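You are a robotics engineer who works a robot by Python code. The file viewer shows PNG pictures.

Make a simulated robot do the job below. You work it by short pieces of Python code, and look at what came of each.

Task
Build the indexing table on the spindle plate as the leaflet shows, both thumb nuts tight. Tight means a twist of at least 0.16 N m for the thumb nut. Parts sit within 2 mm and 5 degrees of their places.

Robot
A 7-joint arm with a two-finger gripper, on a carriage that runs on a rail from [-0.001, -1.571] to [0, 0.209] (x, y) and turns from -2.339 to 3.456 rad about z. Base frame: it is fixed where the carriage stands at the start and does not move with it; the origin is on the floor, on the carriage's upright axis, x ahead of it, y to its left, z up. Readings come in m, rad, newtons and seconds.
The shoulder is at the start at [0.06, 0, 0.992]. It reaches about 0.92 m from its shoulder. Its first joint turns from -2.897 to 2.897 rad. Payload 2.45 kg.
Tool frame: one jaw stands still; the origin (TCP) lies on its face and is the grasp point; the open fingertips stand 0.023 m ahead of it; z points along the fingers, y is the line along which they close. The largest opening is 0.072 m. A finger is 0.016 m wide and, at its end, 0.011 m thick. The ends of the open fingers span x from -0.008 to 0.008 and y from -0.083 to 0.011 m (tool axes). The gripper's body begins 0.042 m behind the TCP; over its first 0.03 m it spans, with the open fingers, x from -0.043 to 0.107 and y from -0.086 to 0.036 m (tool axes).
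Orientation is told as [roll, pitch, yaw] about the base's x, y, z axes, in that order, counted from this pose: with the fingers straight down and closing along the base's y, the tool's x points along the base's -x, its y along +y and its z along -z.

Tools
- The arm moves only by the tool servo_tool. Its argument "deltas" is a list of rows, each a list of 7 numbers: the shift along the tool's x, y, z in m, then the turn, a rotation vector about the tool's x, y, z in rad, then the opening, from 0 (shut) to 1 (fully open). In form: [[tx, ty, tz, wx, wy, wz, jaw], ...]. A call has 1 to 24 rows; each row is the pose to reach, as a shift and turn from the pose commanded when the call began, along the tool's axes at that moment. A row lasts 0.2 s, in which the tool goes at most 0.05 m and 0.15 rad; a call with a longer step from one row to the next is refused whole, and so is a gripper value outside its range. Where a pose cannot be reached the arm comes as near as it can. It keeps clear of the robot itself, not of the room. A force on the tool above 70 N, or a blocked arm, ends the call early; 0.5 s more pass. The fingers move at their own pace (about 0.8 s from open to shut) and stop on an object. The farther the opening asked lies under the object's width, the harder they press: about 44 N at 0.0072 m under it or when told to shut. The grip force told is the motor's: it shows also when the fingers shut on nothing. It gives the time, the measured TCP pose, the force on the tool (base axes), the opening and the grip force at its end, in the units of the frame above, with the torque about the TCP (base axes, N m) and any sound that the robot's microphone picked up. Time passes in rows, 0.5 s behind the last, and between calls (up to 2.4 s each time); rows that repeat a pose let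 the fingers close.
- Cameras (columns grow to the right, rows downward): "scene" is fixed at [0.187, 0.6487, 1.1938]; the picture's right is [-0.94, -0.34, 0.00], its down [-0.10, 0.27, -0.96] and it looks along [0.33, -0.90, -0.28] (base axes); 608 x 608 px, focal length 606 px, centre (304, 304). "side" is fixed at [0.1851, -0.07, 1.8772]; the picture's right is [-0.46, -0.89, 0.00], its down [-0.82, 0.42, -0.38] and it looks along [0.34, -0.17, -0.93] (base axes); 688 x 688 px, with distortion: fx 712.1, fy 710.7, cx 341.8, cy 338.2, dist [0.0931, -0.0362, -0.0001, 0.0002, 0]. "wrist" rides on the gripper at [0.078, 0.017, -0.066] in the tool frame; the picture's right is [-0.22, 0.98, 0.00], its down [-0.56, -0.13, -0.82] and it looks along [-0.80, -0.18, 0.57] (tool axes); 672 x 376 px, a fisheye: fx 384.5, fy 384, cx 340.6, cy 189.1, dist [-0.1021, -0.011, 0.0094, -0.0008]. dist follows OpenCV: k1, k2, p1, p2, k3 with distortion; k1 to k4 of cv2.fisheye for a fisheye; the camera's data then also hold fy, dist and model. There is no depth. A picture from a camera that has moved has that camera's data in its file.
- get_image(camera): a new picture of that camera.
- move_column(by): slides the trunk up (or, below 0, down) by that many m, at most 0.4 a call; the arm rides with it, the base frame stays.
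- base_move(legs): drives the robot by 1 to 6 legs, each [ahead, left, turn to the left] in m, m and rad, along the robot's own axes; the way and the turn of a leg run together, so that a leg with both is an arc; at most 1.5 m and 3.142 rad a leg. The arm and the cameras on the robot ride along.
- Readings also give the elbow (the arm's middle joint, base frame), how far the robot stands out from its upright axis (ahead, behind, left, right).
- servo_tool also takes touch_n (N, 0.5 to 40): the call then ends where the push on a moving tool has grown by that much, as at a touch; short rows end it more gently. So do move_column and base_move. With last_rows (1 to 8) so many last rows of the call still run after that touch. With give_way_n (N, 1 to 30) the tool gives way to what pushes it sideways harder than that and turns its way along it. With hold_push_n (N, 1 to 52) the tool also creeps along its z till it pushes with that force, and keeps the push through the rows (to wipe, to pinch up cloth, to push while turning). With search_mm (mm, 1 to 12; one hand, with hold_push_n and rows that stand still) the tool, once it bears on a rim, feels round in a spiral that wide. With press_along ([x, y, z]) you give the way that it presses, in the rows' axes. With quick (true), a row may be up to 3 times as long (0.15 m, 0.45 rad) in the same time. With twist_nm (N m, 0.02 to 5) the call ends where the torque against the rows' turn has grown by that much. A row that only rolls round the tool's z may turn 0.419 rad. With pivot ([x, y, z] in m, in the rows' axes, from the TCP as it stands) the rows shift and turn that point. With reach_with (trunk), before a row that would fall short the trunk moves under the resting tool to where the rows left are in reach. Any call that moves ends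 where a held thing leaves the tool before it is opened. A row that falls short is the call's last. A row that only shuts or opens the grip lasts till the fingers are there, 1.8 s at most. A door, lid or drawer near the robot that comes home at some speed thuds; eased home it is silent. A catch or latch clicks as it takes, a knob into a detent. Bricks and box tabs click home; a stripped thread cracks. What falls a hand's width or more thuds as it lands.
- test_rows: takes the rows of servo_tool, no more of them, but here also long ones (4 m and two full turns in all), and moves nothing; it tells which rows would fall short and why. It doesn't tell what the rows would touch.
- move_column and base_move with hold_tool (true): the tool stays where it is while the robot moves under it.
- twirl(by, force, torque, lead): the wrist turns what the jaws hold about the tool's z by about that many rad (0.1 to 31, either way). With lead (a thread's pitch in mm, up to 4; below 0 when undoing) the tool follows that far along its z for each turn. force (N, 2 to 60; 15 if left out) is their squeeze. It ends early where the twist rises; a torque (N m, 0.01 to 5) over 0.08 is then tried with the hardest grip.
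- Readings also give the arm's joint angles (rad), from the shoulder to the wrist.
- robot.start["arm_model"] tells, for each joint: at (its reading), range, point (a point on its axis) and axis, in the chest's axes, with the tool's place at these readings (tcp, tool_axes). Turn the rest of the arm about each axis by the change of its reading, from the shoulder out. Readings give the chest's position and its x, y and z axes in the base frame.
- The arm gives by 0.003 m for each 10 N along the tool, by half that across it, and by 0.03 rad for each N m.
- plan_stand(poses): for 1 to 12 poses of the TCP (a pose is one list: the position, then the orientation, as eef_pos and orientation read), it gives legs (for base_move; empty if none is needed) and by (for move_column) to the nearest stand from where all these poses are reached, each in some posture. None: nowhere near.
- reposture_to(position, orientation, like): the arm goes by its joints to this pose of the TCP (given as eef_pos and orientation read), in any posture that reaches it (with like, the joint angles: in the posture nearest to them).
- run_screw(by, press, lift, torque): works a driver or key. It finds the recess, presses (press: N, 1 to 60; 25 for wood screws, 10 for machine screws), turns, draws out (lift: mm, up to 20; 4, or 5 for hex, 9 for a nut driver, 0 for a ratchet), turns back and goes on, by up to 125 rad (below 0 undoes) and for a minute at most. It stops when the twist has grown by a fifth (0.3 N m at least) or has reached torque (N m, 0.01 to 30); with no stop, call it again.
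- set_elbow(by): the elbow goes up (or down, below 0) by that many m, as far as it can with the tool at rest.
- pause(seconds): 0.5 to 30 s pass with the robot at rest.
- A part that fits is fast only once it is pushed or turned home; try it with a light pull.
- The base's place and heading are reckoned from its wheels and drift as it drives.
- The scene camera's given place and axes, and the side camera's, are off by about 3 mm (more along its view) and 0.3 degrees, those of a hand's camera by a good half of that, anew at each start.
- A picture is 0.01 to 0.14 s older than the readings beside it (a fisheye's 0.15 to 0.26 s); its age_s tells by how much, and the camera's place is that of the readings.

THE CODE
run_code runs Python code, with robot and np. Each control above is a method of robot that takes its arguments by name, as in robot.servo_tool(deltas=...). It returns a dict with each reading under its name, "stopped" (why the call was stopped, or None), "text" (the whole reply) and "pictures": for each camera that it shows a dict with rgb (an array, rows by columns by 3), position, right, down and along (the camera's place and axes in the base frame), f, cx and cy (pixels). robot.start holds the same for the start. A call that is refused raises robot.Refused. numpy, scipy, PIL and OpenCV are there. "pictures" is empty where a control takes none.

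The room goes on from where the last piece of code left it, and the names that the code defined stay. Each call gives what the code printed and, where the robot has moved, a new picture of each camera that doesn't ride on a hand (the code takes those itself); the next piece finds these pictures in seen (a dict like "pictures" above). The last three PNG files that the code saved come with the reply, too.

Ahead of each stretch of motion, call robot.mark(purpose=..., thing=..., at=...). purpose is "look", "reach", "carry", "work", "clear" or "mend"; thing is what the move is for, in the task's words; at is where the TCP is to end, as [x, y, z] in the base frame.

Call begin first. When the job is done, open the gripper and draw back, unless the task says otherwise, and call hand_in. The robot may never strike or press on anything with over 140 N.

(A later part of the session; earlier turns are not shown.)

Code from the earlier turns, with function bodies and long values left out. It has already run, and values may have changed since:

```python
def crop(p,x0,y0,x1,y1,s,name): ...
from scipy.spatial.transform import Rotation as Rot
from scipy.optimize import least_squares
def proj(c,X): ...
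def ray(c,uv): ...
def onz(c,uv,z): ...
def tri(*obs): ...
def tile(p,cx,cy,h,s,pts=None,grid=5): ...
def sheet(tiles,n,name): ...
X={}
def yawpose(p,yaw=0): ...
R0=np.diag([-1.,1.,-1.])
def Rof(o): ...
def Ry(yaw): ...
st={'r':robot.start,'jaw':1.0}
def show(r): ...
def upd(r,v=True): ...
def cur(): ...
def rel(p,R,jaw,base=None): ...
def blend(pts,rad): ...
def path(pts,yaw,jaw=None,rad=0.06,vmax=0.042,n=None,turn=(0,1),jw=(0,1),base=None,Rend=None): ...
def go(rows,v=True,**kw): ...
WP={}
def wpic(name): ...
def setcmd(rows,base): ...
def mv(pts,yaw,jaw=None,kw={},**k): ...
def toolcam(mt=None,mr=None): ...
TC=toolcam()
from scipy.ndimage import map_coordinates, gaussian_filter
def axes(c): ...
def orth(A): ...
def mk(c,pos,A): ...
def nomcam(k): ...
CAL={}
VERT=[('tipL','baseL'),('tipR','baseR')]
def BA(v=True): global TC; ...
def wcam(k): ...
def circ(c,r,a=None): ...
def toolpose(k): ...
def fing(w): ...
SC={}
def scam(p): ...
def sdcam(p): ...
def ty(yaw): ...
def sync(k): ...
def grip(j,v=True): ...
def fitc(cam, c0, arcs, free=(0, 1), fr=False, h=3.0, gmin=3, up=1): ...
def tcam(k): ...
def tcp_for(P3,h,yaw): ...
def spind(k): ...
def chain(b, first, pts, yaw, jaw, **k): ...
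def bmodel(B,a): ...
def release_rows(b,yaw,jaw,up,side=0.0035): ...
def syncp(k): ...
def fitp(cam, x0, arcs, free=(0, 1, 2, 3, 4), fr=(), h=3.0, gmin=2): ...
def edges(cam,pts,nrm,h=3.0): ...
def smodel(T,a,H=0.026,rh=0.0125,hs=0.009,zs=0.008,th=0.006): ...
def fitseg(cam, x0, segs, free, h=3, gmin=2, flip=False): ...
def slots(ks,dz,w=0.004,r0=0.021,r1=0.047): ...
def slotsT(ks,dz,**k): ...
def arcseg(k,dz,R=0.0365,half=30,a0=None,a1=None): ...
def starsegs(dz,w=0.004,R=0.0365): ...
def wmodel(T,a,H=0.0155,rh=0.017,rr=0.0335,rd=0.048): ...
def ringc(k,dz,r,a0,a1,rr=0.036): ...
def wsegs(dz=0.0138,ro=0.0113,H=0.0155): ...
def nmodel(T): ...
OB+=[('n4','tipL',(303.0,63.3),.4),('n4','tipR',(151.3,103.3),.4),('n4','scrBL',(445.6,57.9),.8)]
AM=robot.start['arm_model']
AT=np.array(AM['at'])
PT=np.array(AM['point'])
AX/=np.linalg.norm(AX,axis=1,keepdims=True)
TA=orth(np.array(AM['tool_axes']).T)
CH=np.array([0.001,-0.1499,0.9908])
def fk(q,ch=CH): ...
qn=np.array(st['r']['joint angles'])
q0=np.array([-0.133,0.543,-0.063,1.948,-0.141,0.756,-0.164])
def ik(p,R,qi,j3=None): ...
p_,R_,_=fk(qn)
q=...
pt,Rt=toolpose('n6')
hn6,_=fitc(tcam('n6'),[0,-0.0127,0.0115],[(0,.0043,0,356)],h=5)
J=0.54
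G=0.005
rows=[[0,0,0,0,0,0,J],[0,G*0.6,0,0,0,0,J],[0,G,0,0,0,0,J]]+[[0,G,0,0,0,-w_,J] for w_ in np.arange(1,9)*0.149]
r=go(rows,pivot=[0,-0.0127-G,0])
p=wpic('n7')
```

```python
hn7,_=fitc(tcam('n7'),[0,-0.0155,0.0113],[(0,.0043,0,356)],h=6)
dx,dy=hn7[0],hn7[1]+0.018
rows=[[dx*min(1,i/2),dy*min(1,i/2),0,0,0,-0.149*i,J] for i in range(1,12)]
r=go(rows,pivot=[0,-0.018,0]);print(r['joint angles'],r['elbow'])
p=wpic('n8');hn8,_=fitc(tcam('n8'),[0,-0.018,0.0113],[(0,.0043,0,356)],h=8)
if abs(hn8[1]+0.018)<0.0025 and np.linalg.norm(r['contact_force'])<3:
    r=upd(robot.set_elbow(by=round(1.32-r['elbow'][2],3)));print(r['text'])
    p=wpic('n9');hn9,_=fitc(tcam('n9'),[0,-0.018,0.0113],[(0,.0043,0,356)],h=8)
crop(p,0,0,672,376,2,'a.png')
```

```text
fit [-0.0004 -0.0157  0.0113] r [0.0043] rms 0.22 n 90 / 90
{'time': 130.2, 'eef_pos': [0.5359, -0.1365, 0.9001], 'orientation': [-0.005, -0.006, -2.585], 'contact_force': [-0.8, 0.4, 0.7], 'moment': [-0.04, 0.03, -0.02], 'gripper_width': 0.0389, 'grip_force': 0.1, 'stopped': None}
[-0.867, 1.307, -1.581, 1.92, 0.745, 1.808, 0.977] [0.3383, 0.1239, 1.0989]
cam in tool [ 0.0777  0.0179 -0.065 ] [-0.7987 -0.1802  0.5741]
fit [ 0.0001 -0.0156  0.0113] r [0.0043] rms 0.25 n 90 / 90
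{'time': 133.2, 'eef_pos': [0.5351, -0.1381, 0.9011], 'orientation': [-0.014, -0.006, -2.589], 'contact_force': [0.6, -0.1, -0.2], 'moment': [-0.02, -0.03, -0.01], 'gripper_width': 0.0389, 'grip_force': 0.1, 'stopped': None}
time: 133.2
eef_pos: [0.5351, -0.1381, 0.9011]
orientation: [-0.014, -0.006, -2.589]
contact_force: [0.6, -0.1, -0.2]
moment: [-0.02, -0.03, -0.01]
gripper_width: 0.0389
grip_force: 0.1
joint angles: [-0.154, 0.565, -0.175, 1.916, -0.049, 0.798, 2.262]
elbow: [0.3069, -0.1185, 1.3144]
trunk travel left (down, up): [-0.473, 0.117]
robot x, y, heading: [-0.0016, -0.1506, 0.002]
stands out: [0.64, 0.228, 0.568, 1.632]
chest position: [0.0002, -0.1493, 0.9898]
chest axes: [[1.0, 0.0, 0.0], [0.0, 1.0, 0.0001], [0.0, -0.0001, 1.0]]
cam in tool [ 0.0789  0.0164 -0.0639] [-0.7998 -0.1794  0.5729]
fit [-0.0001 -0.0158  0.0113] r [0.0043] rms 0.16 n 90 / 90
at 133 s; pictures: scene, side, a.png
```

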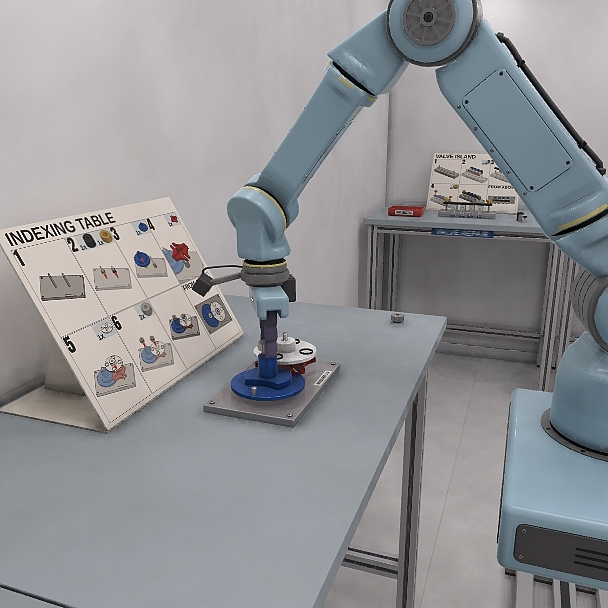

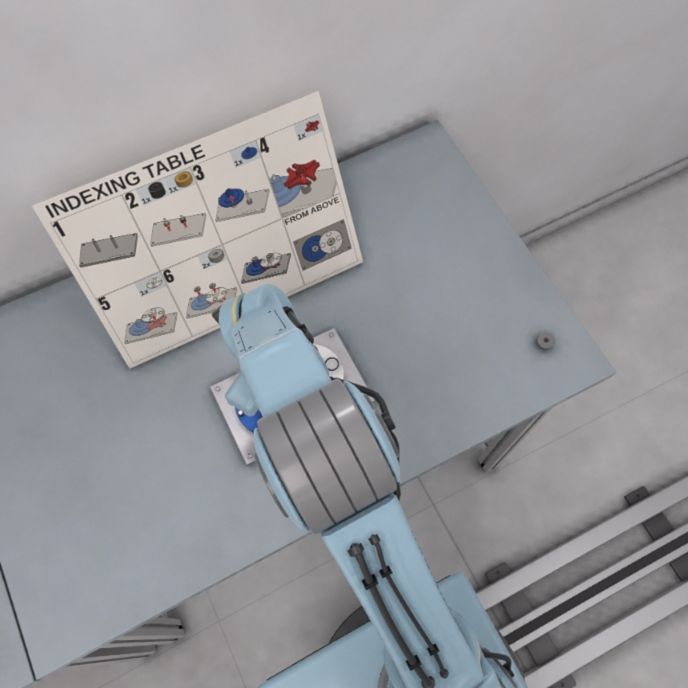

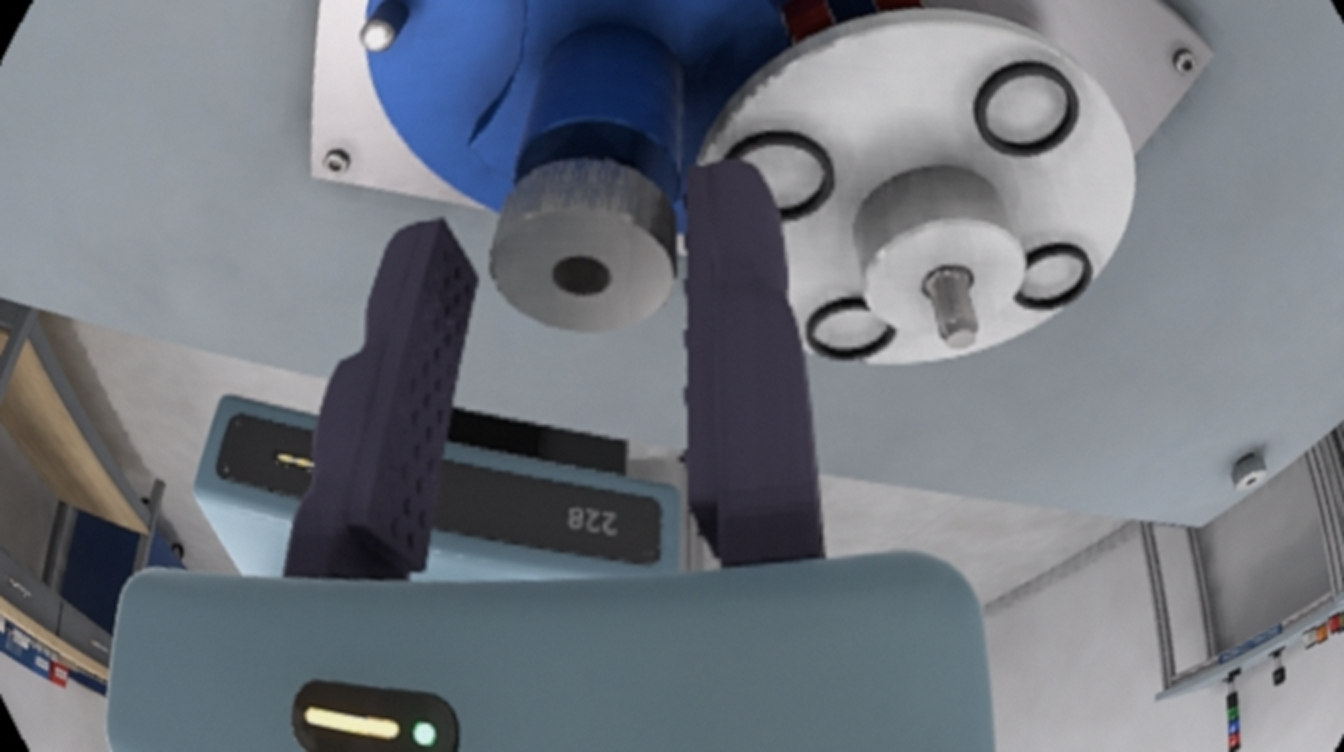

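```python
X['nutL']=np.r_[X['tipL'][:2],0.8893]
for k,h_ in(('n6',hn6),('n7',hn7),('n8',hn8),('n9',hn9)):
    OB.append((k,'nutL',proj(TC,h_)[0],0.4))
OB+=[('n9','tipR',(480,169.3),.8),('n9','scrFL',(168.3,80.3),1),('n9','scrBR',(592.5,30.5),1),('n9','nutB',(624.8,240.5),1),('n6','tipR',(103.5,30),1),('n6','scrBL',(501.3,12.8),1),('n7','scrFL',(179.5,98),1)]
for o in OB[-7:]: print(o[:3],proj(wcam(o[0]),X[o[1]]).round(1))
```

```text
('n9', 'tipR', (480, 169.3)) [[474.7 165.9]]
('n9', 'scrFL', (168.3, 80.3)) [[163.7  79.8]]
('n9', 'scrBR', (592.5, 30.5)) [[589.3  28.3]]
('n9', 'nutB', (624.8, 240.5)) [[624.7 239.1]]
('n6', 'tipR', (103.5, 30)) [[103.6  30.5]]
('n6', 'scrBL', (501.3, 12.8)) [[344.5 142.1]]
('n7', 'scrFL', (179.5, 98)) [[382.3 132.6]]
at 133 s; pictures: none, as the robot has not moved
```

```python
for k in('n6','n7','n9'): print(k,{s:proj(wcam(k),X[s])[0].round(1) for s in('scrFL','scrBL','scrFR','scrBR')})
OB[:]=OB[:-2]
for k,uv in (('n6',(501.3,12.8)),('n7',(179.5,98))):
    s=min(('scrFL','scrBL','scrFR','scrBR'),key=lambda s:np.linalg.norm(proj(wcam(k),X[s])[0]-uv));print(k,s);OB.append((k,s,uv,1))
VERT.append(('tipL','nutL'))
BA()
for k in('n5','n6','n7','n8','n9'):
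    pt,Rt=toolpose(k);print(k,pt.round(4),(Rt.T@(X['nutL']-pt)).round(4),Rot.from_matrix(Rt@Ry(np.arctan2(-Rt[1,0],-Rt[0,0])).T).as_rotvec().round(4))
```

```text
n6 {'scrFL': array([500.6,  13.8]), 'scrBL': array([344.5, 142.1]), 'scrFR': array([ 142.1, -176.5]), 'scrBR': array([55.7, 11.1])}
n7 {'scrFL': array([382.3, 132.6]), 'scrBL': array([177.7,  99.6]), 'scrFR': array([ 529.5, -158.9]), 'scrBR': array([ 241.3, -230.4])}
n9 {'scrFL': array([163.7,  79.8]), 'scrBL': array([ 195.6, -120.3]), 'scrFR': array([480.2, 156.7]), 'scrBR': array([589.3,  28.3])}
n6 scrFL
n7 scrBL
cost 36.9 mount [ 0.2 -1.7  0.1  0.9 -1.3 -1. ] [0.3 0.2 1.5 0.9 1.4 1. ] S [-1.3 -2.5 -1.3  4.  -1.7 -1.4] C [ 1.8  0.5  1.5 -1.2 -2.   1. ]
baseL [ 0.5281 -0.122   0.8114] [0.3 0.3 1.6]
baseR [ 0.5278 -0.1919  0.8114] [0.3 0.3 1.6]
black [0.6907 0.1264 0.8153] [0.6 0.5 1.6]
blue [ 0.5954 -0.51    0.8464] [0.4 0.6 1.6]
brass [ 0.6417 -0.0819  0.8086] [0.5 0.4 1.6]
nutA [ 0.3963 -0.1254  0.8149] [0.4 0.4 1.6]
nutB [ 0.4206 -0.5559  0.8149] [0.5 0.5 1.6]
nutL [ 0.528  -0.122   0.8899] [0.2 0.2 1.5]
pin [ 0.6385 -0.4854  0.8148] [0.7 0.7 1.9]
scrBL [ 0.5877 -0.057   0.8128] [0.4 0.4 1.6]
scrBR [ 0.5876 -0.2571  0.8129] [0.5 0.6 1.6]
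scrFL [ 0.468  -0.0571  0.8128] [0.5 0.5 1.6]
scrFR [ 0.4674 -0.257   0.8128] [0.5 0.8 1.6]
star [0.4897 0.0879 0.8268] [0.5 0.4 1.6]
tipL [ 0.5281 -0.122   0.8827] [0.3 0.2 1.5]
tipR [ 0.5279 -0.1918  0.8828] [0.2 0.3 1.5]
white [ 0.6082 -0.3349  0.8207] [0.4 0.4 1.6]
n5 [ 0.5281 -0.1089  0.9034] [ 0.0002 -0.0131  0.0135] [ 0.0025 -0.0015  0.    ]
n6 [ 0.5185 -0.1125  0.9002] [ 0.0011 -0.0134  0.0102] [-0.0008  0.0093 -0.    ]
n7 [ 0.5132 -0.1282  0.8998] [ 0.0016 -0.016   0.0097] [-0.0005  0.0112  0.    ]
n8 [ 0.5355 -0.1366  0.9002] [ 0.0014 -0.0163  0.0103] [ 0.0023  0.0078 -0.    ]
n9 [ 0.5355 -0.1368  0.8998] [ 0.0014 -0.0164  0.0101] [ 0.0095  0.0127 -0.    ]
at 133 s; pictures: none, as the robot has not moved
```

```python
def ease(tot,mx=0.41,k=1.5):
    for n in range(2,30):
        t=np.arange(n)+0.5;v=np.minimum(1,np.minimum(t,n-t)/k);s=v/v.sum()*abs(tot)
        if s.max()<=mx: return np.cumsum(s)*np.sign(tot)
WO,WG=0.0175,0.0133
pt,Rt=toolpose('n9');Rtilt=Rot.from_rotvec(Rt.T@np.array([-0.003,-0.010,0]))
sh=[0.0014,0.0011,-0.0012]
rows=[sh+list((Rtilt*Rot.from_rotvec([0,0,-0.1])).as_rotvec())+[J]]+[sh+list((Rtilt*Rot.from_rotvec([0,0,-0.1+a])).as_rotvec())+[J] for a in ease(-4.3)]
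rows=[[float(x) for x in r_] for r_ in rows]
print(len(rows),robot.test_rows(deltas=rows)['text'])
robot.mark(purpose='work',thing='thumb nut',at=[0.5281,-0.122,0.901])
try:
    r=go(rows,pivot=[0,-WO,0.015]);print(r['text'])
    p=wpic('n10');h10,_=fitc(tcam('n10'),[0,-WO,0.0113],[(0,.0043,0,356)],h=8);crop(p,0,0,672,376,2,'a.png')
except robot.Refused as ex: print('refused',ex)
```

```text
13 every row is in reach
refused row 3 steps farther than a row can; nothing moved
at 133 s; pictures: scene, side
```

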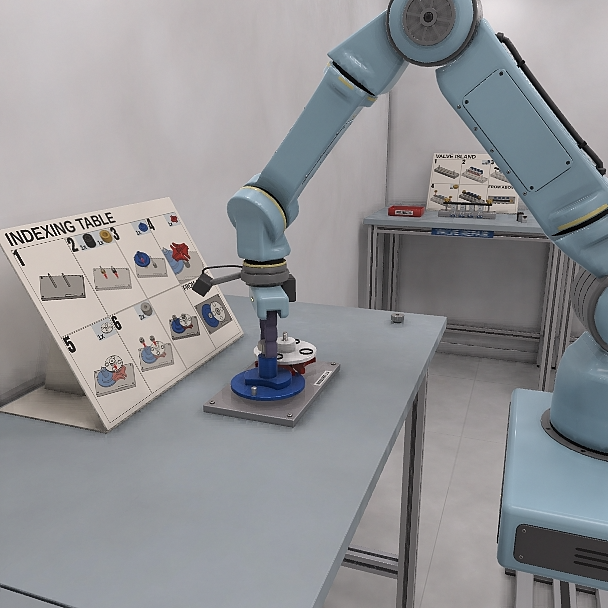

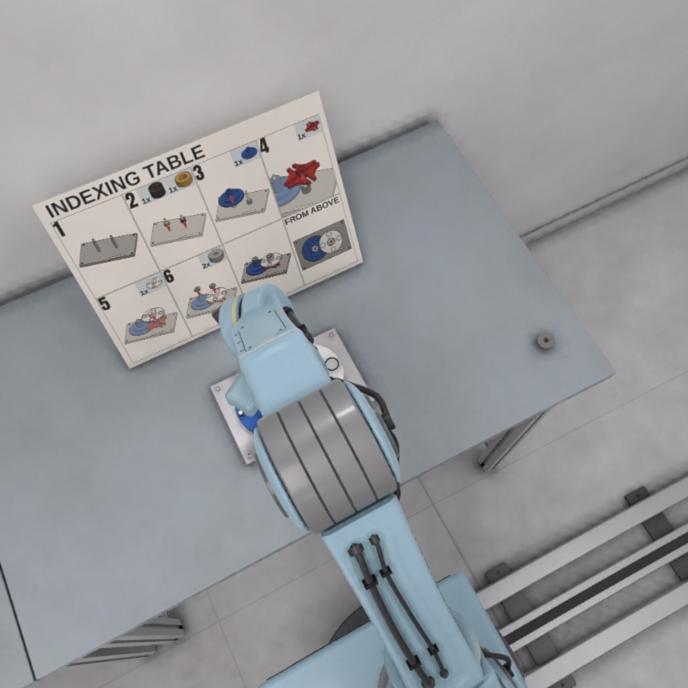

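```python
rows=[sh+[0,0,-0.1,J]]+[sh+[0,0,float(-0.1+a),J] for a in ease(-4.3)]
try:
    r=go(rows,pivot=[0,-WO,0]);print(r['text'])
    p=wpic('n10');h10,_=fitc(tcam('n10'),[0,-WO,0.0113],[(0,.0043,0,356)],h=8);crop(p,0,0,672,376,2,'a.png')
except robot.Refused as ex: print('refused',ex)
```

```text
refused row 3 steps farther than a row can; nothing moved
at 133 s; pictures: scene, side
```

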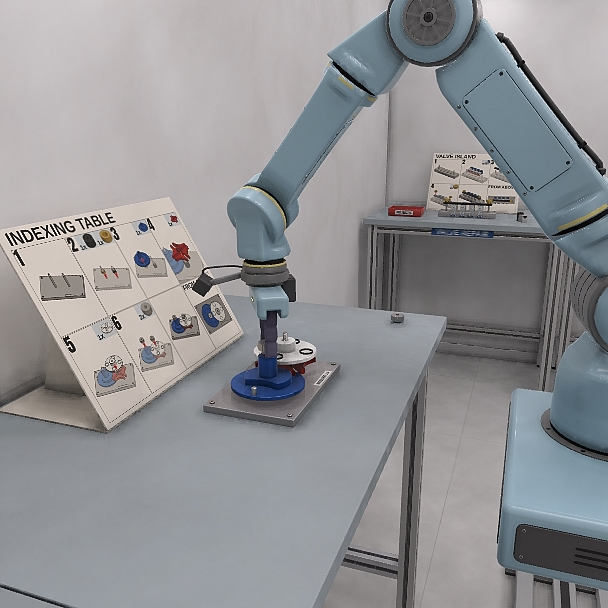

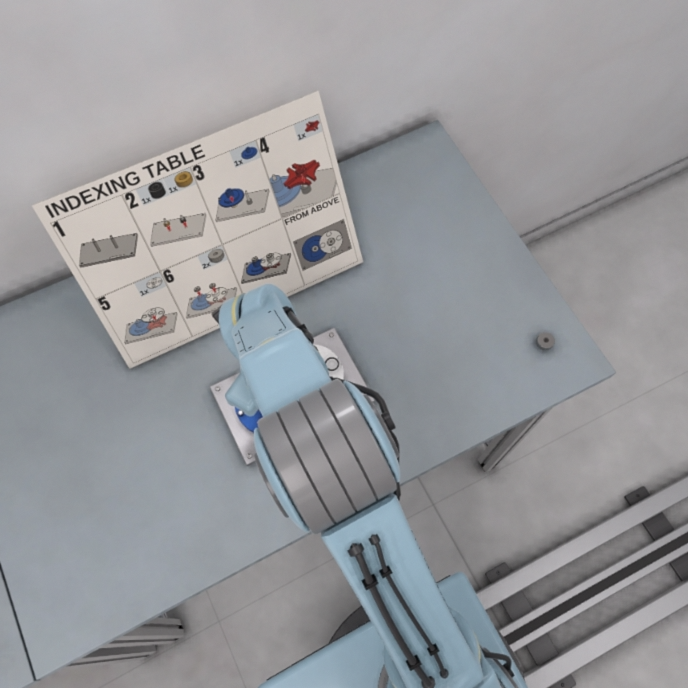

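```python
an=ease(-4.4,0.3,2)
rows=[]
for i,a in enumerate(an):
    f=min(1,(i+1)/3)
    rows.append([float(x) for x in list(np.array(sh)*f)+list((Rot.from_rotvec(Rtilt.as_rotvec()*f)*Rot.from_rotvec([0,0,a])).as_rotvec())+[J]])
try:
    r=go(rows,pivot=[0,-WO,0.015],quick=True);print(len(rows),r['text'])
    p=wpic('n10');h10,_=fitc(tcam('n10'),[0,-WO,0.0113],[(0,.0043,0,356)],h=8);crop(p,0,0,672,376,2,'a.png')
except robot.Refused as ex: print('refused',ex)
```

```text
{'time': 137.0, 'eef_pos': [0.5127, -0.1259, 0.9037], 'orientation': [0.006, 0.0, 1.819], 'contact_force': [-0.1, -0.1, -0.5], 'moment': [0.03, 0.03, 0.02], 'gripper_width': 0.0389, 'grip_force': 0.1, 'stopped': None}
17 time: 137.0
eef_pos: [0.5127, -0.1259, 0.9037]
orientation: [0.006, 0.0, 1.819]
contact_force: [-0.1, -0.1, -0.5]
moment: [0.03, 0.03, 0.02]
gripper_width: 0.0389
grip_force: 0.1
joint angles: [0.576, 0.682, 0.869, 2.005, -0.979, 0.935, -1.34]
elbow: [0.3044, -0.2764, 1.2893]
joints allow a turn about the tool's z of: [6.283, -1.745]
trunk travel left (down, up): [-0.473, 0.117]
robot x, y, heading: [-0.0016, -0.1506, 0.002]
stands out: [0.593, 0.228, 0.568, 1.632]
chest position: [0.0006, -0.1485, 0.9901]
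chest axes: [[1.0, 0.0, 0.0], [0.0, 1.0, -0.0001], [0.0, 0.0001, 1.0]]
cam in tool [ 0.0766  0.0186 -0.0643] [-0.8004 -0.1816  0.5714]
fit [ 0.0004 -0.0165  0.0113] r [0.0043] rms 0.49 n 90 / 90
at 137 s; pictures: scene, side, a.png
```

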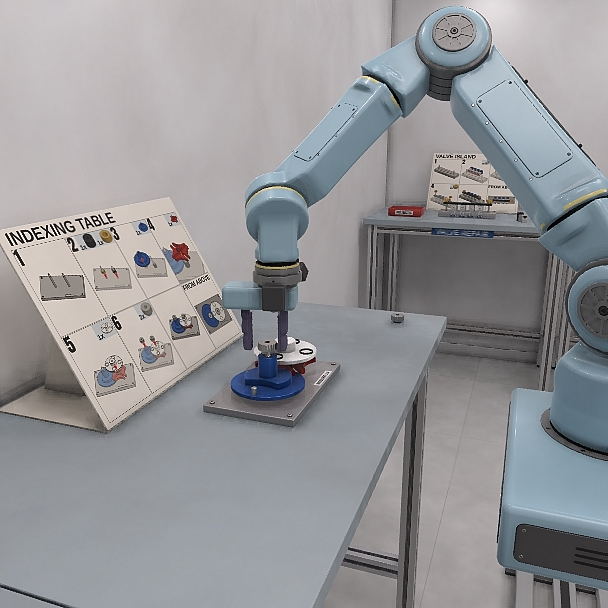

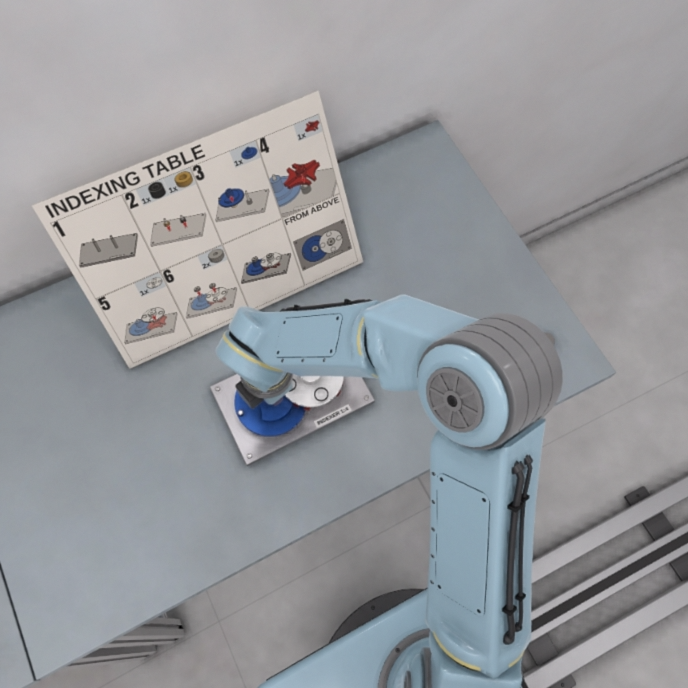

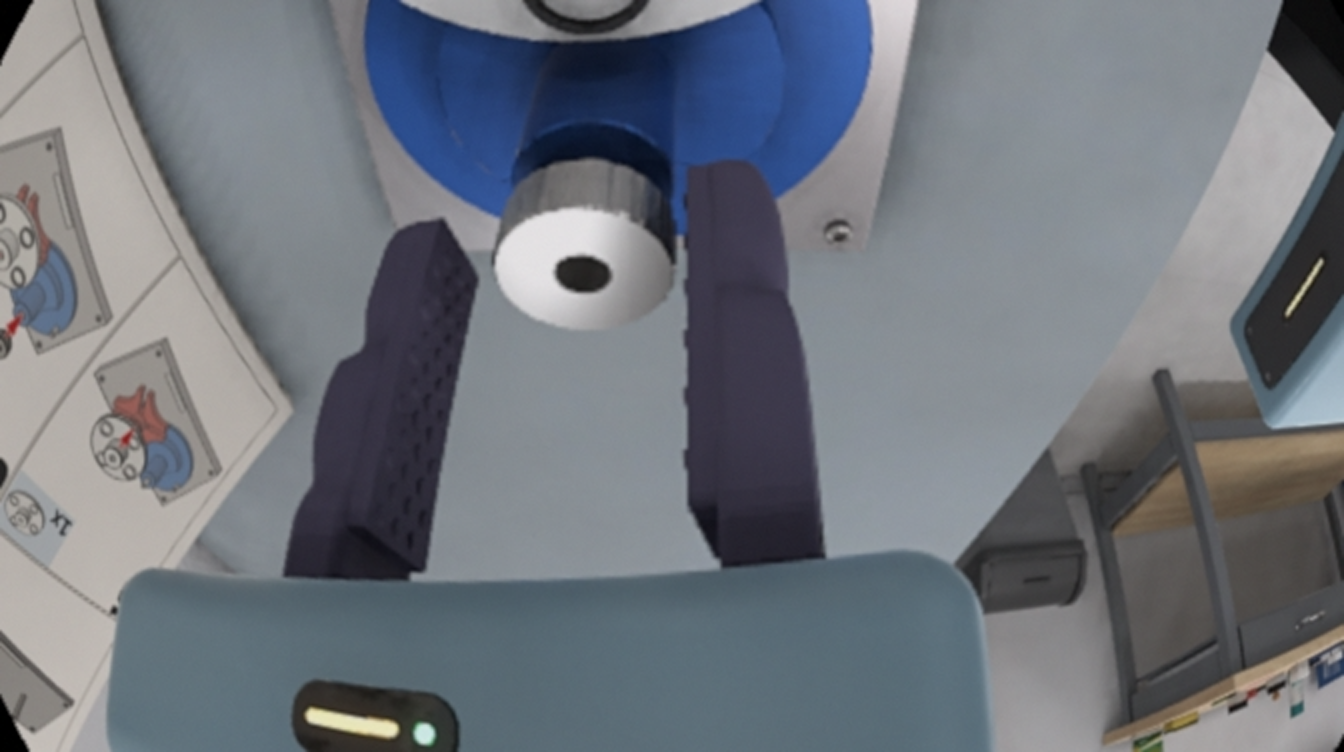

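```python
def nutfit(k,z0=0.0115,y0=-WO):
    h_,_=fitc(tcam(k),[0,y0,z0],[(0,.0043,0,356)],h=8)
    h2,q=fitc(tcam(k),h_,[(0,.0043,0,356),(0,0.0135,110,290)],free=(0,1,2),h=2.5)
    return h_,h2
for k in('n2','n9','n10'): nutfit(k);print(toolpose(k)[0].round(4),(toolpose(k)[1].T@(X['nutL']-toolpose(k)[0])).round(4))
```

```text
fit [ 0.0012 -0.0157  0.0115] r [0.0043] rms 0.34 n 90 / 90
fit [ 0.0001 -0.0162  0.0127] r [0.0043 0.0135] rms 0.26 n 136 / 136
[ 0.3961 -0.1099  0.8273] [-0.132  -0.0126 -0.0623]
fit [-0.     -0.0169  0.0115] r [0.0043] rms 0.17 n 90 / 90
fit [ 0.0005 -0.0167  0.011 ] r [0.0043 0.0135] rms 0.3 n 135 / 136
[ 0.5355 -0.1368  0.8998] [ 0.0014 -0.0164  0.0101]
fit [ 0.0003 -0.0166  0.0115] r [0.0043] rms 0.47 n 90 / 90
fit [-0.0013 -0.0172  0.013 ] r [0.0043 0.0135] rms 0.35 n 135 / 136
[ 0.5122 -0.1253  0.9032] [ 0.0007 -0.0162  0.0132]
at 137 s; pictures: none, as the robot has not moved
```

```python
WG=0.0137;JG=0.345;LEAD=0.00125/(2*np.pi)
def take(d,j=JG):
    d=[float(x) for x in d]
    return go([d+[0,0,0,0.45],d+[0,0,0,j]])
def stroke(tot,mx=0.3,j=JG,twist=0.1,dz=0):
    an=ease(tot,mx,2)
    rows=[[0,0,float(a*LEAD+dz*a/tot),0,0,float(a),j] for a in an]
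    r=go(rows,pivot=[0,-WG,0],quick=(mx>0.15),twist_nm=twist);print(r['joint angles'],r['elbow']);return r
r=take([-0.0008,-0.0033,0.0012])
if 6<r['grip_force']<22:
    r=stroke(4.4)
p=wpic('n11');nutfit('n11',y0=-WG);crop(p,0,0,672,376,2,'a.png')
```

```text
{'time': 137.7, 'eef_pos': [0.5144, -0.1258, 0.9027], 'orientation': [0.004, -0.002, 1.819], 'contact_force': [0.3, -0.4, -0.4], 'moment': [0.0, -0.02, 0.01], 'gripper_width': 0.0274, 'grip_force': 12.4, 'stopped': None}
{'time': 143.0, 'eef_pos': [0.5344, -0.1337, 0.9016], 'orientation': [0.001, -0.001, -2.589], 'contact_force': [1.0, -3.7, 2.7], 'moment': [-0.03, 0.06, 0.05], 'gripper_width': 0.0274, 'grip_force': 12.4, 'stopped': None}
[-0.164, 0.562, -0.173, 1.927, -0.056, 0.773, 2.29] [0.3081, -0.1168, 1.3126]
cam in tool [ 0.0783  0.0178 -0.0643] [-0.7997 -0.1776  0.5735]
fit [-0.0001 -0.0137  0.0115] r [0.0043] rms 0.15 n 90 / 90
fit [-0.0004 -0.0138  0.0118] r [0.0043 0.0135] rms 0.18 n 129 / 136
at 143 s; pictures: scene, side, a.png
```

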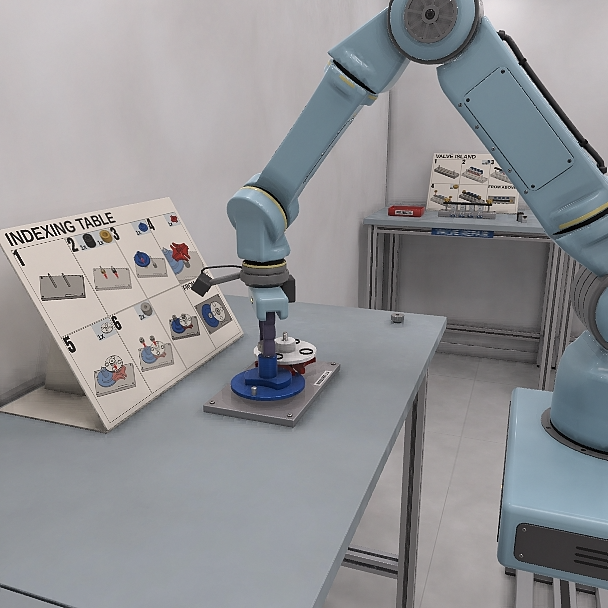

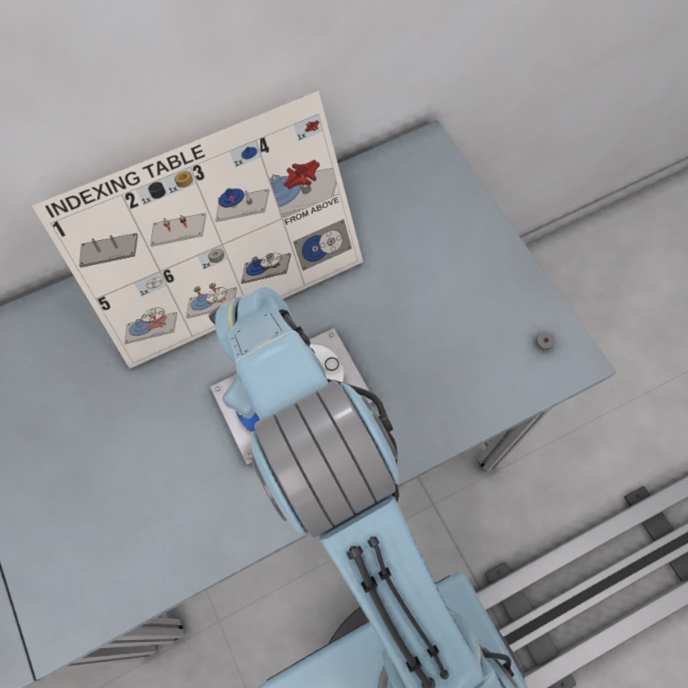

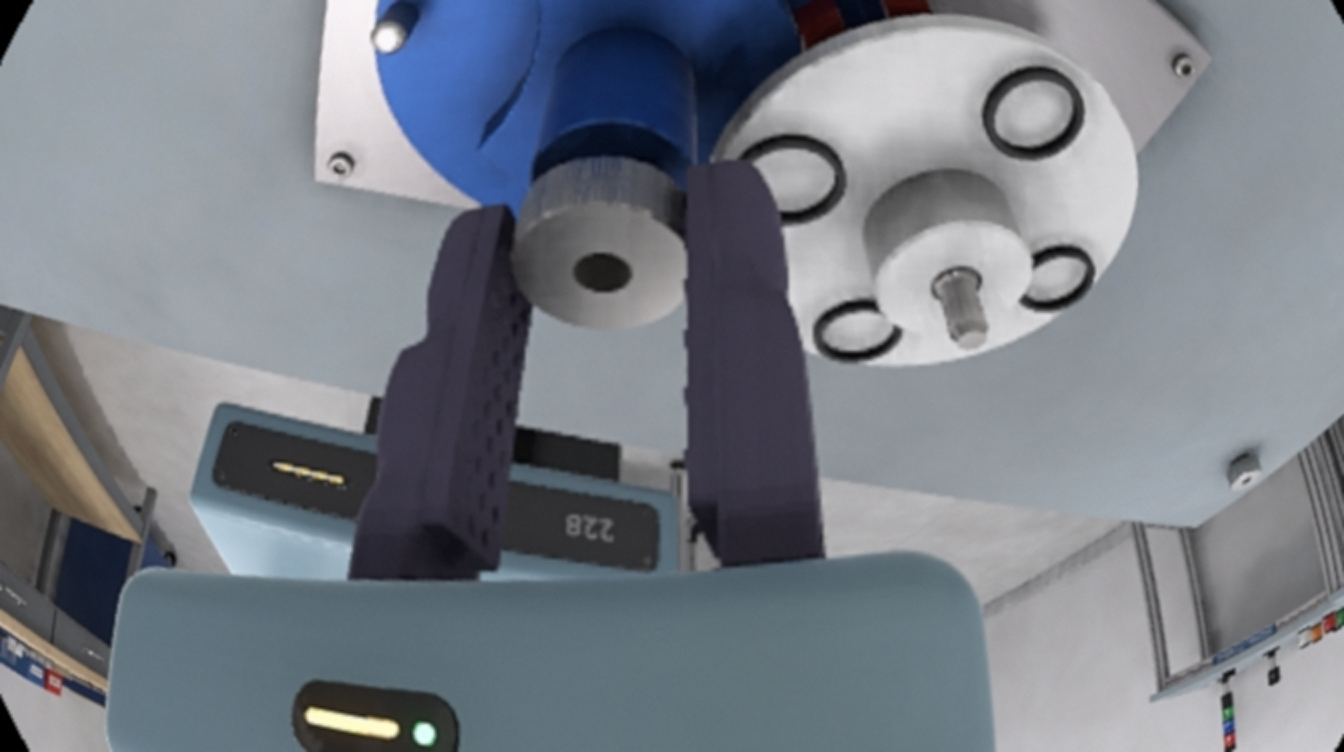

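```python
import io,contextlib
def gapm(k,rh=0.014,y0=-WG,g0=0.02,ret=False):
    with contextlib.redirect_stdout(io.StringIO()):
        _,h_=nutfit(k,y0=y0)
        Rt=toolpose(k)[1];dn=Rt.T@np.array([0,0,-1.0])
        best=None
        for g_ in (g0-0.003,g0,g0+0.003):
            c_,q=fitc(tcam(k),h_+dn*g_,[(0,rh,-45,30)],free=(2,),h=3.5,gmin=0.5)
            n_=np.tile([0,1.0],(len(q),1));_,gg=edges(tcam(k),circ(c_,rh,np.radians(np.arange(-45,30.1,4))),n_,1.5)
            print(c_,gg.mean())
            if best is None or gg.mean()>best[0]: best=(gg.mean(),c_,q)
    print(k,'nut',h_.round(4),'nut top over hub top mm',round((best[1][2]-h_[2])*1000,2))
    return tile(WP[k],300,100,60,4,best[2],grid=10) if ret else (h_,best[1][2]-h_[2])
sheet([gapm(k,y0=y,ret=True) for k,y in(('n5',-WG),('n6',-WG),('n7',-WO),('n9',-WO),('n10',-WO),('n11',-WG))],3,'a.png')
```

```text
n5 nut [-0.0009 -0.0136  0.0133] nut top over hub top mm 21.0
n6 nut [ 0.0008 -0.0135  0.0106] nut top over hub top mm 19.89
n7 nut [ 0.0006 -0.0165  0.0107] nut top over hub top mm 20.08
n9 nut [ 0.0005 -0.0167  0.011 ] nut top over hub top mm 20.06
n10 nut [-0.0013 -0.0172  0.013 ] nut top over hub top mm 20.24
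n11 nut [-0.0004 -0.0138  0.0118] nut top over hub top mm 19.01
at 143 s; pictures: a.png
```

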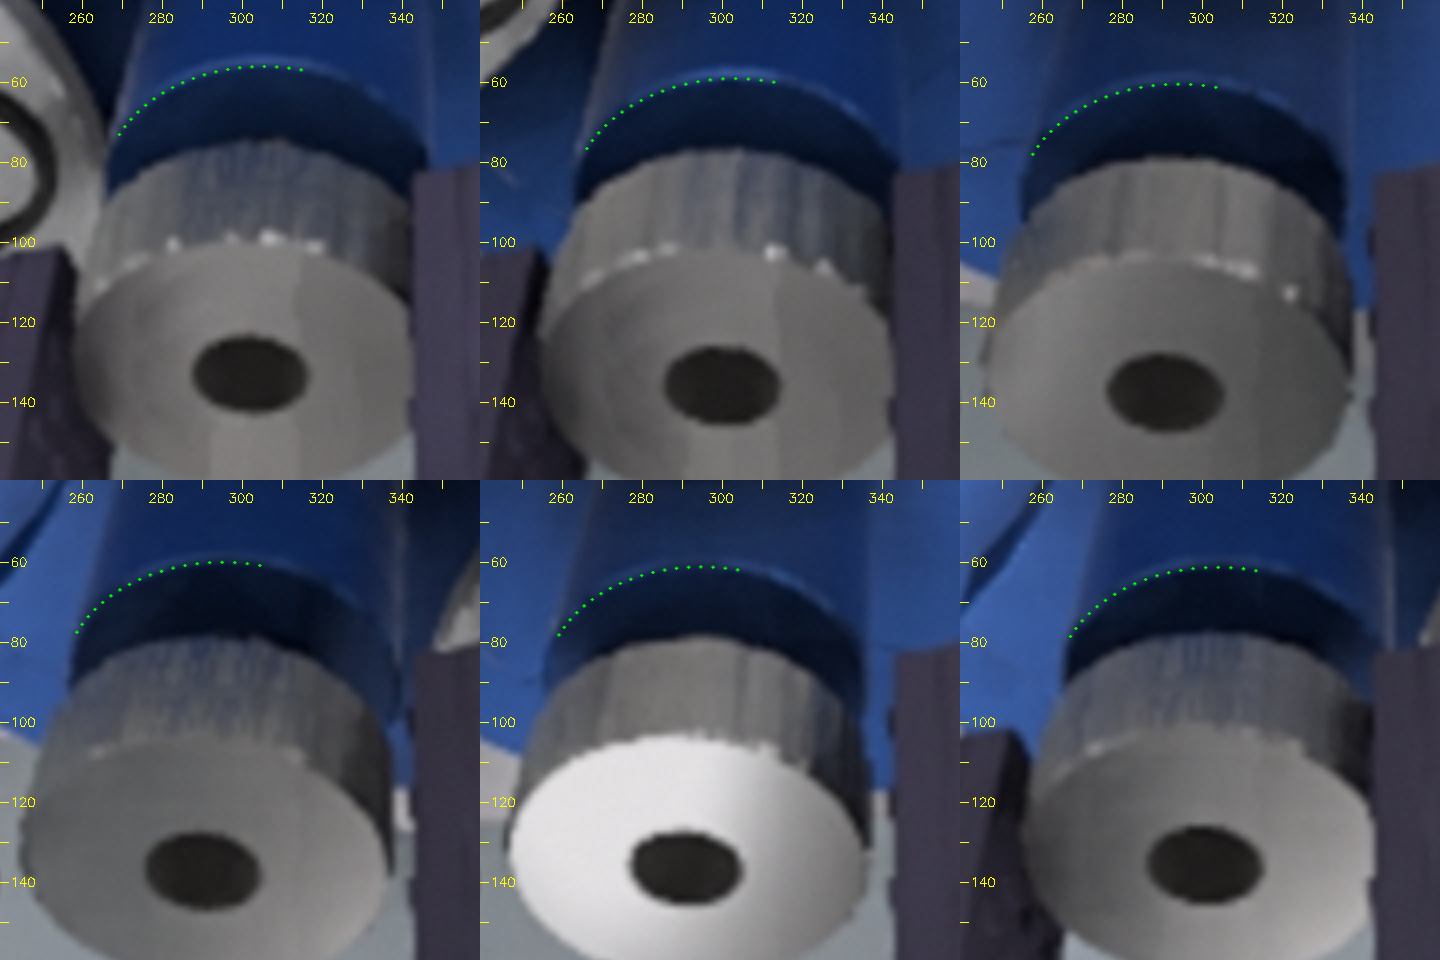

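```python
def back(tot=4.4,comp=(0,0,0)):
    Rc=Ry(st['r']['orientation'][2]);cv=Rc.T@np.array(comp);G=WO-WG
    rows=[[0,0,0,0,0,0,J],[0,G,0,0,0,-0.03,J]]
    for a in ease(-(tot-0.03),0.3,2):
        f=-a/(tot-0.03);rows.append([float(cv[0]*f),float(G+cv[1]*f),float(cv[2]*f),0,0,float(a-0.03),J])
    return go(rows,v=False,pivot=[0,-WO,0],quick=True)
def stroke(tot,mx=0.3,j=JG,twist=0.1,comp=(0,0,0)):
    Rc=Ry(st['r']['orientation'][2]);cv=Rc.T@np.array(comp)
    rows=[[float(cv[0]*a/tot),float(cv[1]*a/tot),float(a*LEAD+cv[2]*a/tot),0,0,float(a),j] for a in ease(tot,mx,2)]
    r=go(rows,pivot=[0,-WG,0],quick=(mx>0.15),twist_nm=twist);print(r['joint angles'],r['elbow']);return r
COMP=np.array([0.0,-0.001,0.0007]);cnt=[12]
def regrip(tot=4.4,comp=(0,0,0),rh=0.014,g0=0.018):
    r=back(tot,comp);assert r['stopped'] is None,r['text']
    k='n%d'%cnt[0];cnt[0]+=1;wpic(k);h_,g_=gapm(k,y0=-WO,rh=rh,g0=g0)
    with contextlib.redirect_stdout(io.StringIO()): h1,_=fitc(tcam(k),[0,-WO,0.012],[(0,.0043,0,356)],h=8)
    h_=0.5*(h_+h1);d=h_-[0,-WG,0.0115];print('shift',d.round(4));assert np.abs(d-[0,-0.0038,0]).max()<0.003
    r=take(d);return g_
for i in range(3):
    g_=regrip(comp=(0,0,0) if i==0 else -COMP,g0=0.019-0.001*i)
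    r=stroke(4.4,comp=COMP)
    if r['stopped']: print(r['text']);break
k='n%d'%cnt[0];cnt[0]+=1;p=wpic(k);gapm(k,g0=0.016);crop(p,0,0,672,376,2,'a.png')
```

```text
cam in tool [ 0.0763  0.0189 -0.0668] [-0.8003 -0.179   0.5723]
n12 nut [-0.0002 -0.0181  0.0116] nut top over hub top mm 19.34
shift [-0.0004 -0.0045  0.0003]
{'time': 148.6, 'eef_pos': [0.5147, -0.1242, 0.9006], 'orientation': [0.003, -0.003, 1.818], 'contact_force': [-2.8, -1.3, 0.4], 'moment': [0.0, 0.01, 0.03], 'gripper_width': 0.0266, 'grip_force': 12.5, 'stopped': None}
{'time': 153.5, 'eef_pos': [0.5409, -0.1226, 0.8994], 'orientation': [-0.004, -0.003, -1.628], 'contact_force': [-0.5, 0.2, -0.2], 'moment': [-0.02, -0.02, 0.02], 'gripper_width': 0.0266, 'grip_force': 13.0, 'stopped': 'stopped in row 14: the torque grew by the amount asked; the commanded pose is now the measured one'}
[0.002, 0.572, 0.075, 1.901, -0.274, 0.784, 1.541] [0.311, -0.1467, 1.3114]
time: 153.5
eef_pos: [0.5409, -0.1226, 0.8994]
orientation: [-0.004, -0.003, -1.628]
contact_force: [-0.5, 0.2, -0.2]
moment: [-0.02, -0.02, 0.02]
gripper_width: 0.0266
grip_force: 13.0
joint angles: [0.002, 0.572, 0.075, 1.901, -0.274, 0.784, 1.541]
elbow: [0.311, -0.1467, 1.3114]
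joints allow a turn about the tool's z of: [3.665, -5.236]
trunk travel left (down, up): [-0.474, 0.116]
robot x, y, heading: [-0.0016, -0.1505, 0.002]
stands out: [0.598, 0.228, 0.568, 1.632]
chest position: [0.0006, -0.15, 0.9901]
chest axes: [[1.0, 0.0002, 0.0], [-0.0002, 1.0, 0.0], [0.0, 0.0, 1.0]]
stopped in row 14: the torque grew by the amount asked; the commanded pose is now the measured one
cam in tool [ 0.0769  0.0179 -0.0645] [-0.7983 -0.1786  0.5751]
n13 nut [-0.0003 -0.014   0.0121] nut top over hub top mm 10.87
at 153 s; pictures: scene, side, a.png
```

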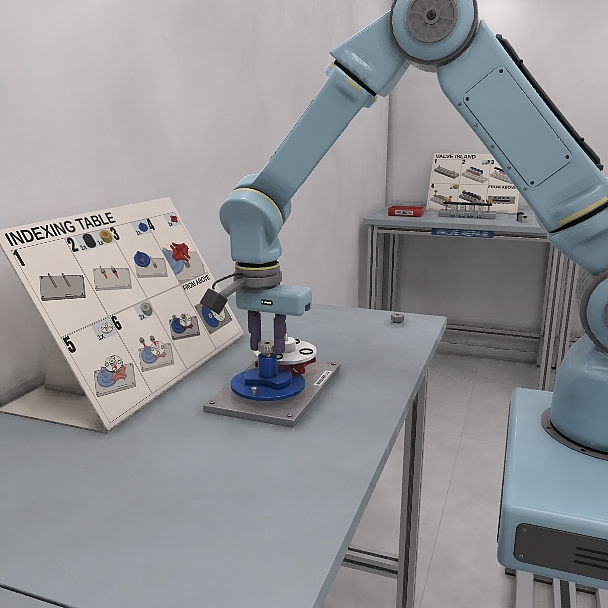

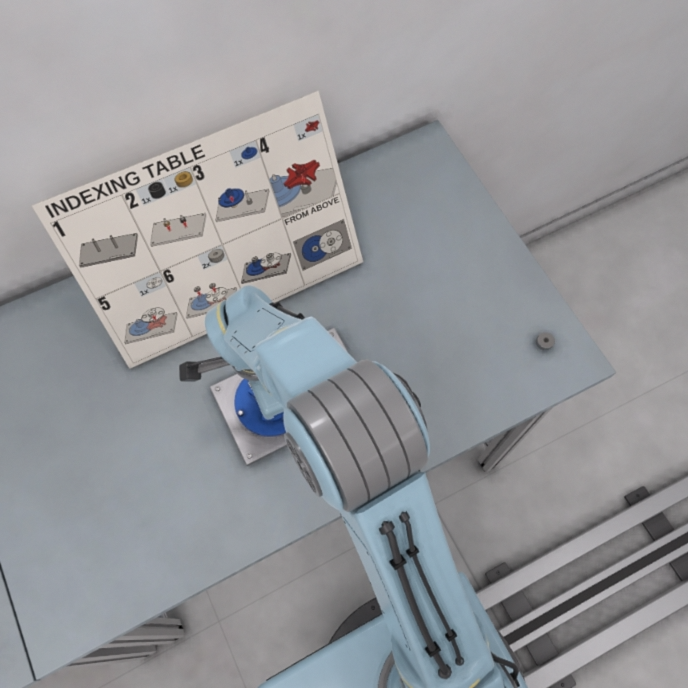

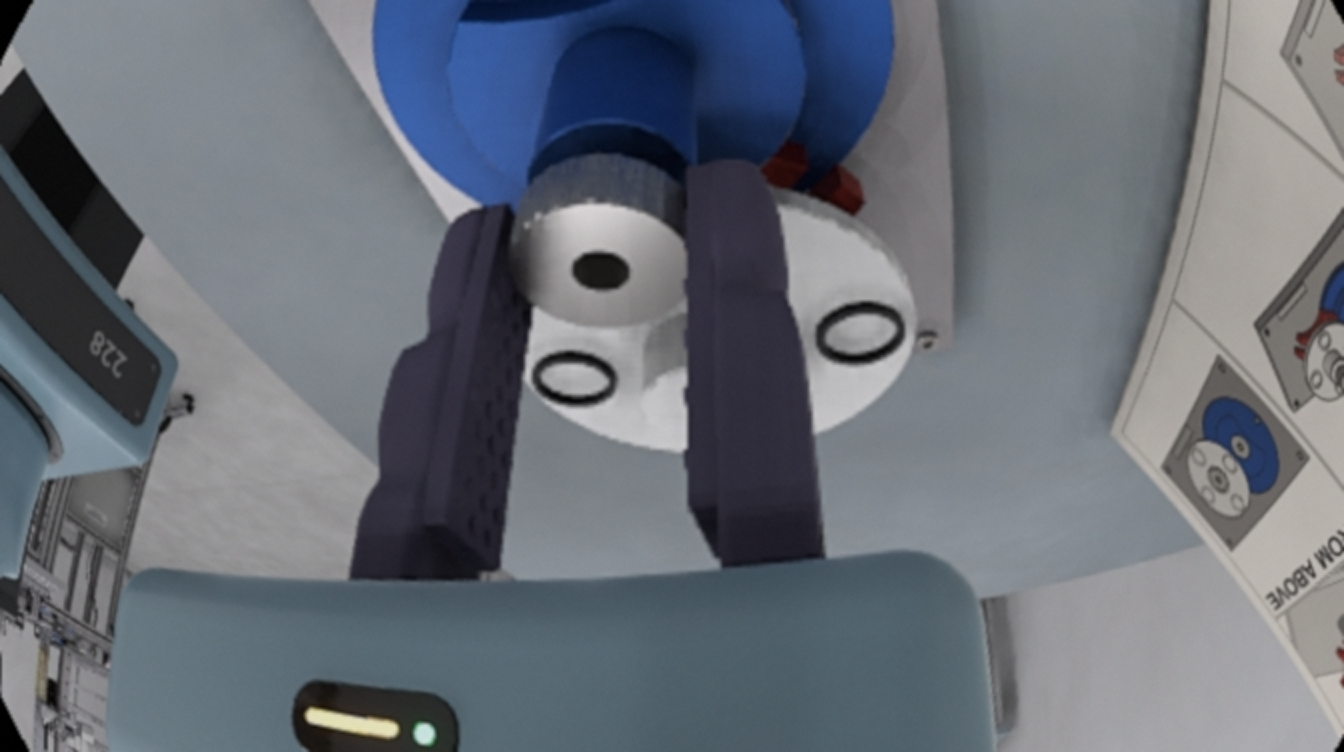

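```python
def gapm(k,rh=0.014,y0=-WG,g0=None,ret=False,lo=0.0135,hi=0.024):
    with contextlib.redirect_stdout(io.StringIO()): _,h_=nutfit(k,y0=y0)
    Rt=toolpose(k)[1];dn=Rt.T@np.array([0,0,-1.0]);im=gaussian_filter(WP[k]['rgb'].astype(float).mean(2),0.6)
    gs=np.arange(lo-0.001,hi,0.0001);an=np.radians(np.arange(-40,25,3))
    v=np.array([map_coordinates(im,proj(TC,circ(h_+dn*g_,rh,an)).T[::-1],order=3).mean() for g_ in gs])
    dv=np.gradient(v)*(1 if rh<0.015 else 1);dv[gs<lo]=0;i=np.argmax(dv) if rh<0.015 else np.argmax(np.abs(dv))
    print(k,'nut',h_.round(4),'nut top over hub top mm',round(gs[i]*1000,2))
    return tile(WP[k],300,100,60,4,proj(TC,circ(h_+dn*gs[i],rh,an)),grid=10) if ret else (h_,gs[i])
sheet([gapm(k,y0=y,ret=True) for k,y in(('n5',-WG),('n6',-WG),('n10',-WO),('n11',-WG),('n12',-WO),('n13',-WG))],3,'a.png')
sheet([tile(seen['scene'],268,348,24,24,proj(CAL['C'],nmodel(np.r_[X['tipL'][:2],0.8847])))],1,'c.png')
```

```text
n5 nut [-0.0009 -0.0136  0.0133] nut top over hub top mm 21.0
n6 nut [ 0.0008 -0.0135  0.0106] nut top over hub top mm 19.9
n10 nut [-0.0013 -0.0172  0.013 ] nut top over hub top mm 20.3
n11 nut [-0.0004 -0.0138  0.0118] nut top over hub top mm 19.0
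n12 nut [-0.0002 -0.0181  0.0116] nut top over hub top mm 19.4
n13 nut [-0.0003 -0.014   0.0121] nut top over hub top mm 18.4
at 153 s; pictures: a.png, c.png
```

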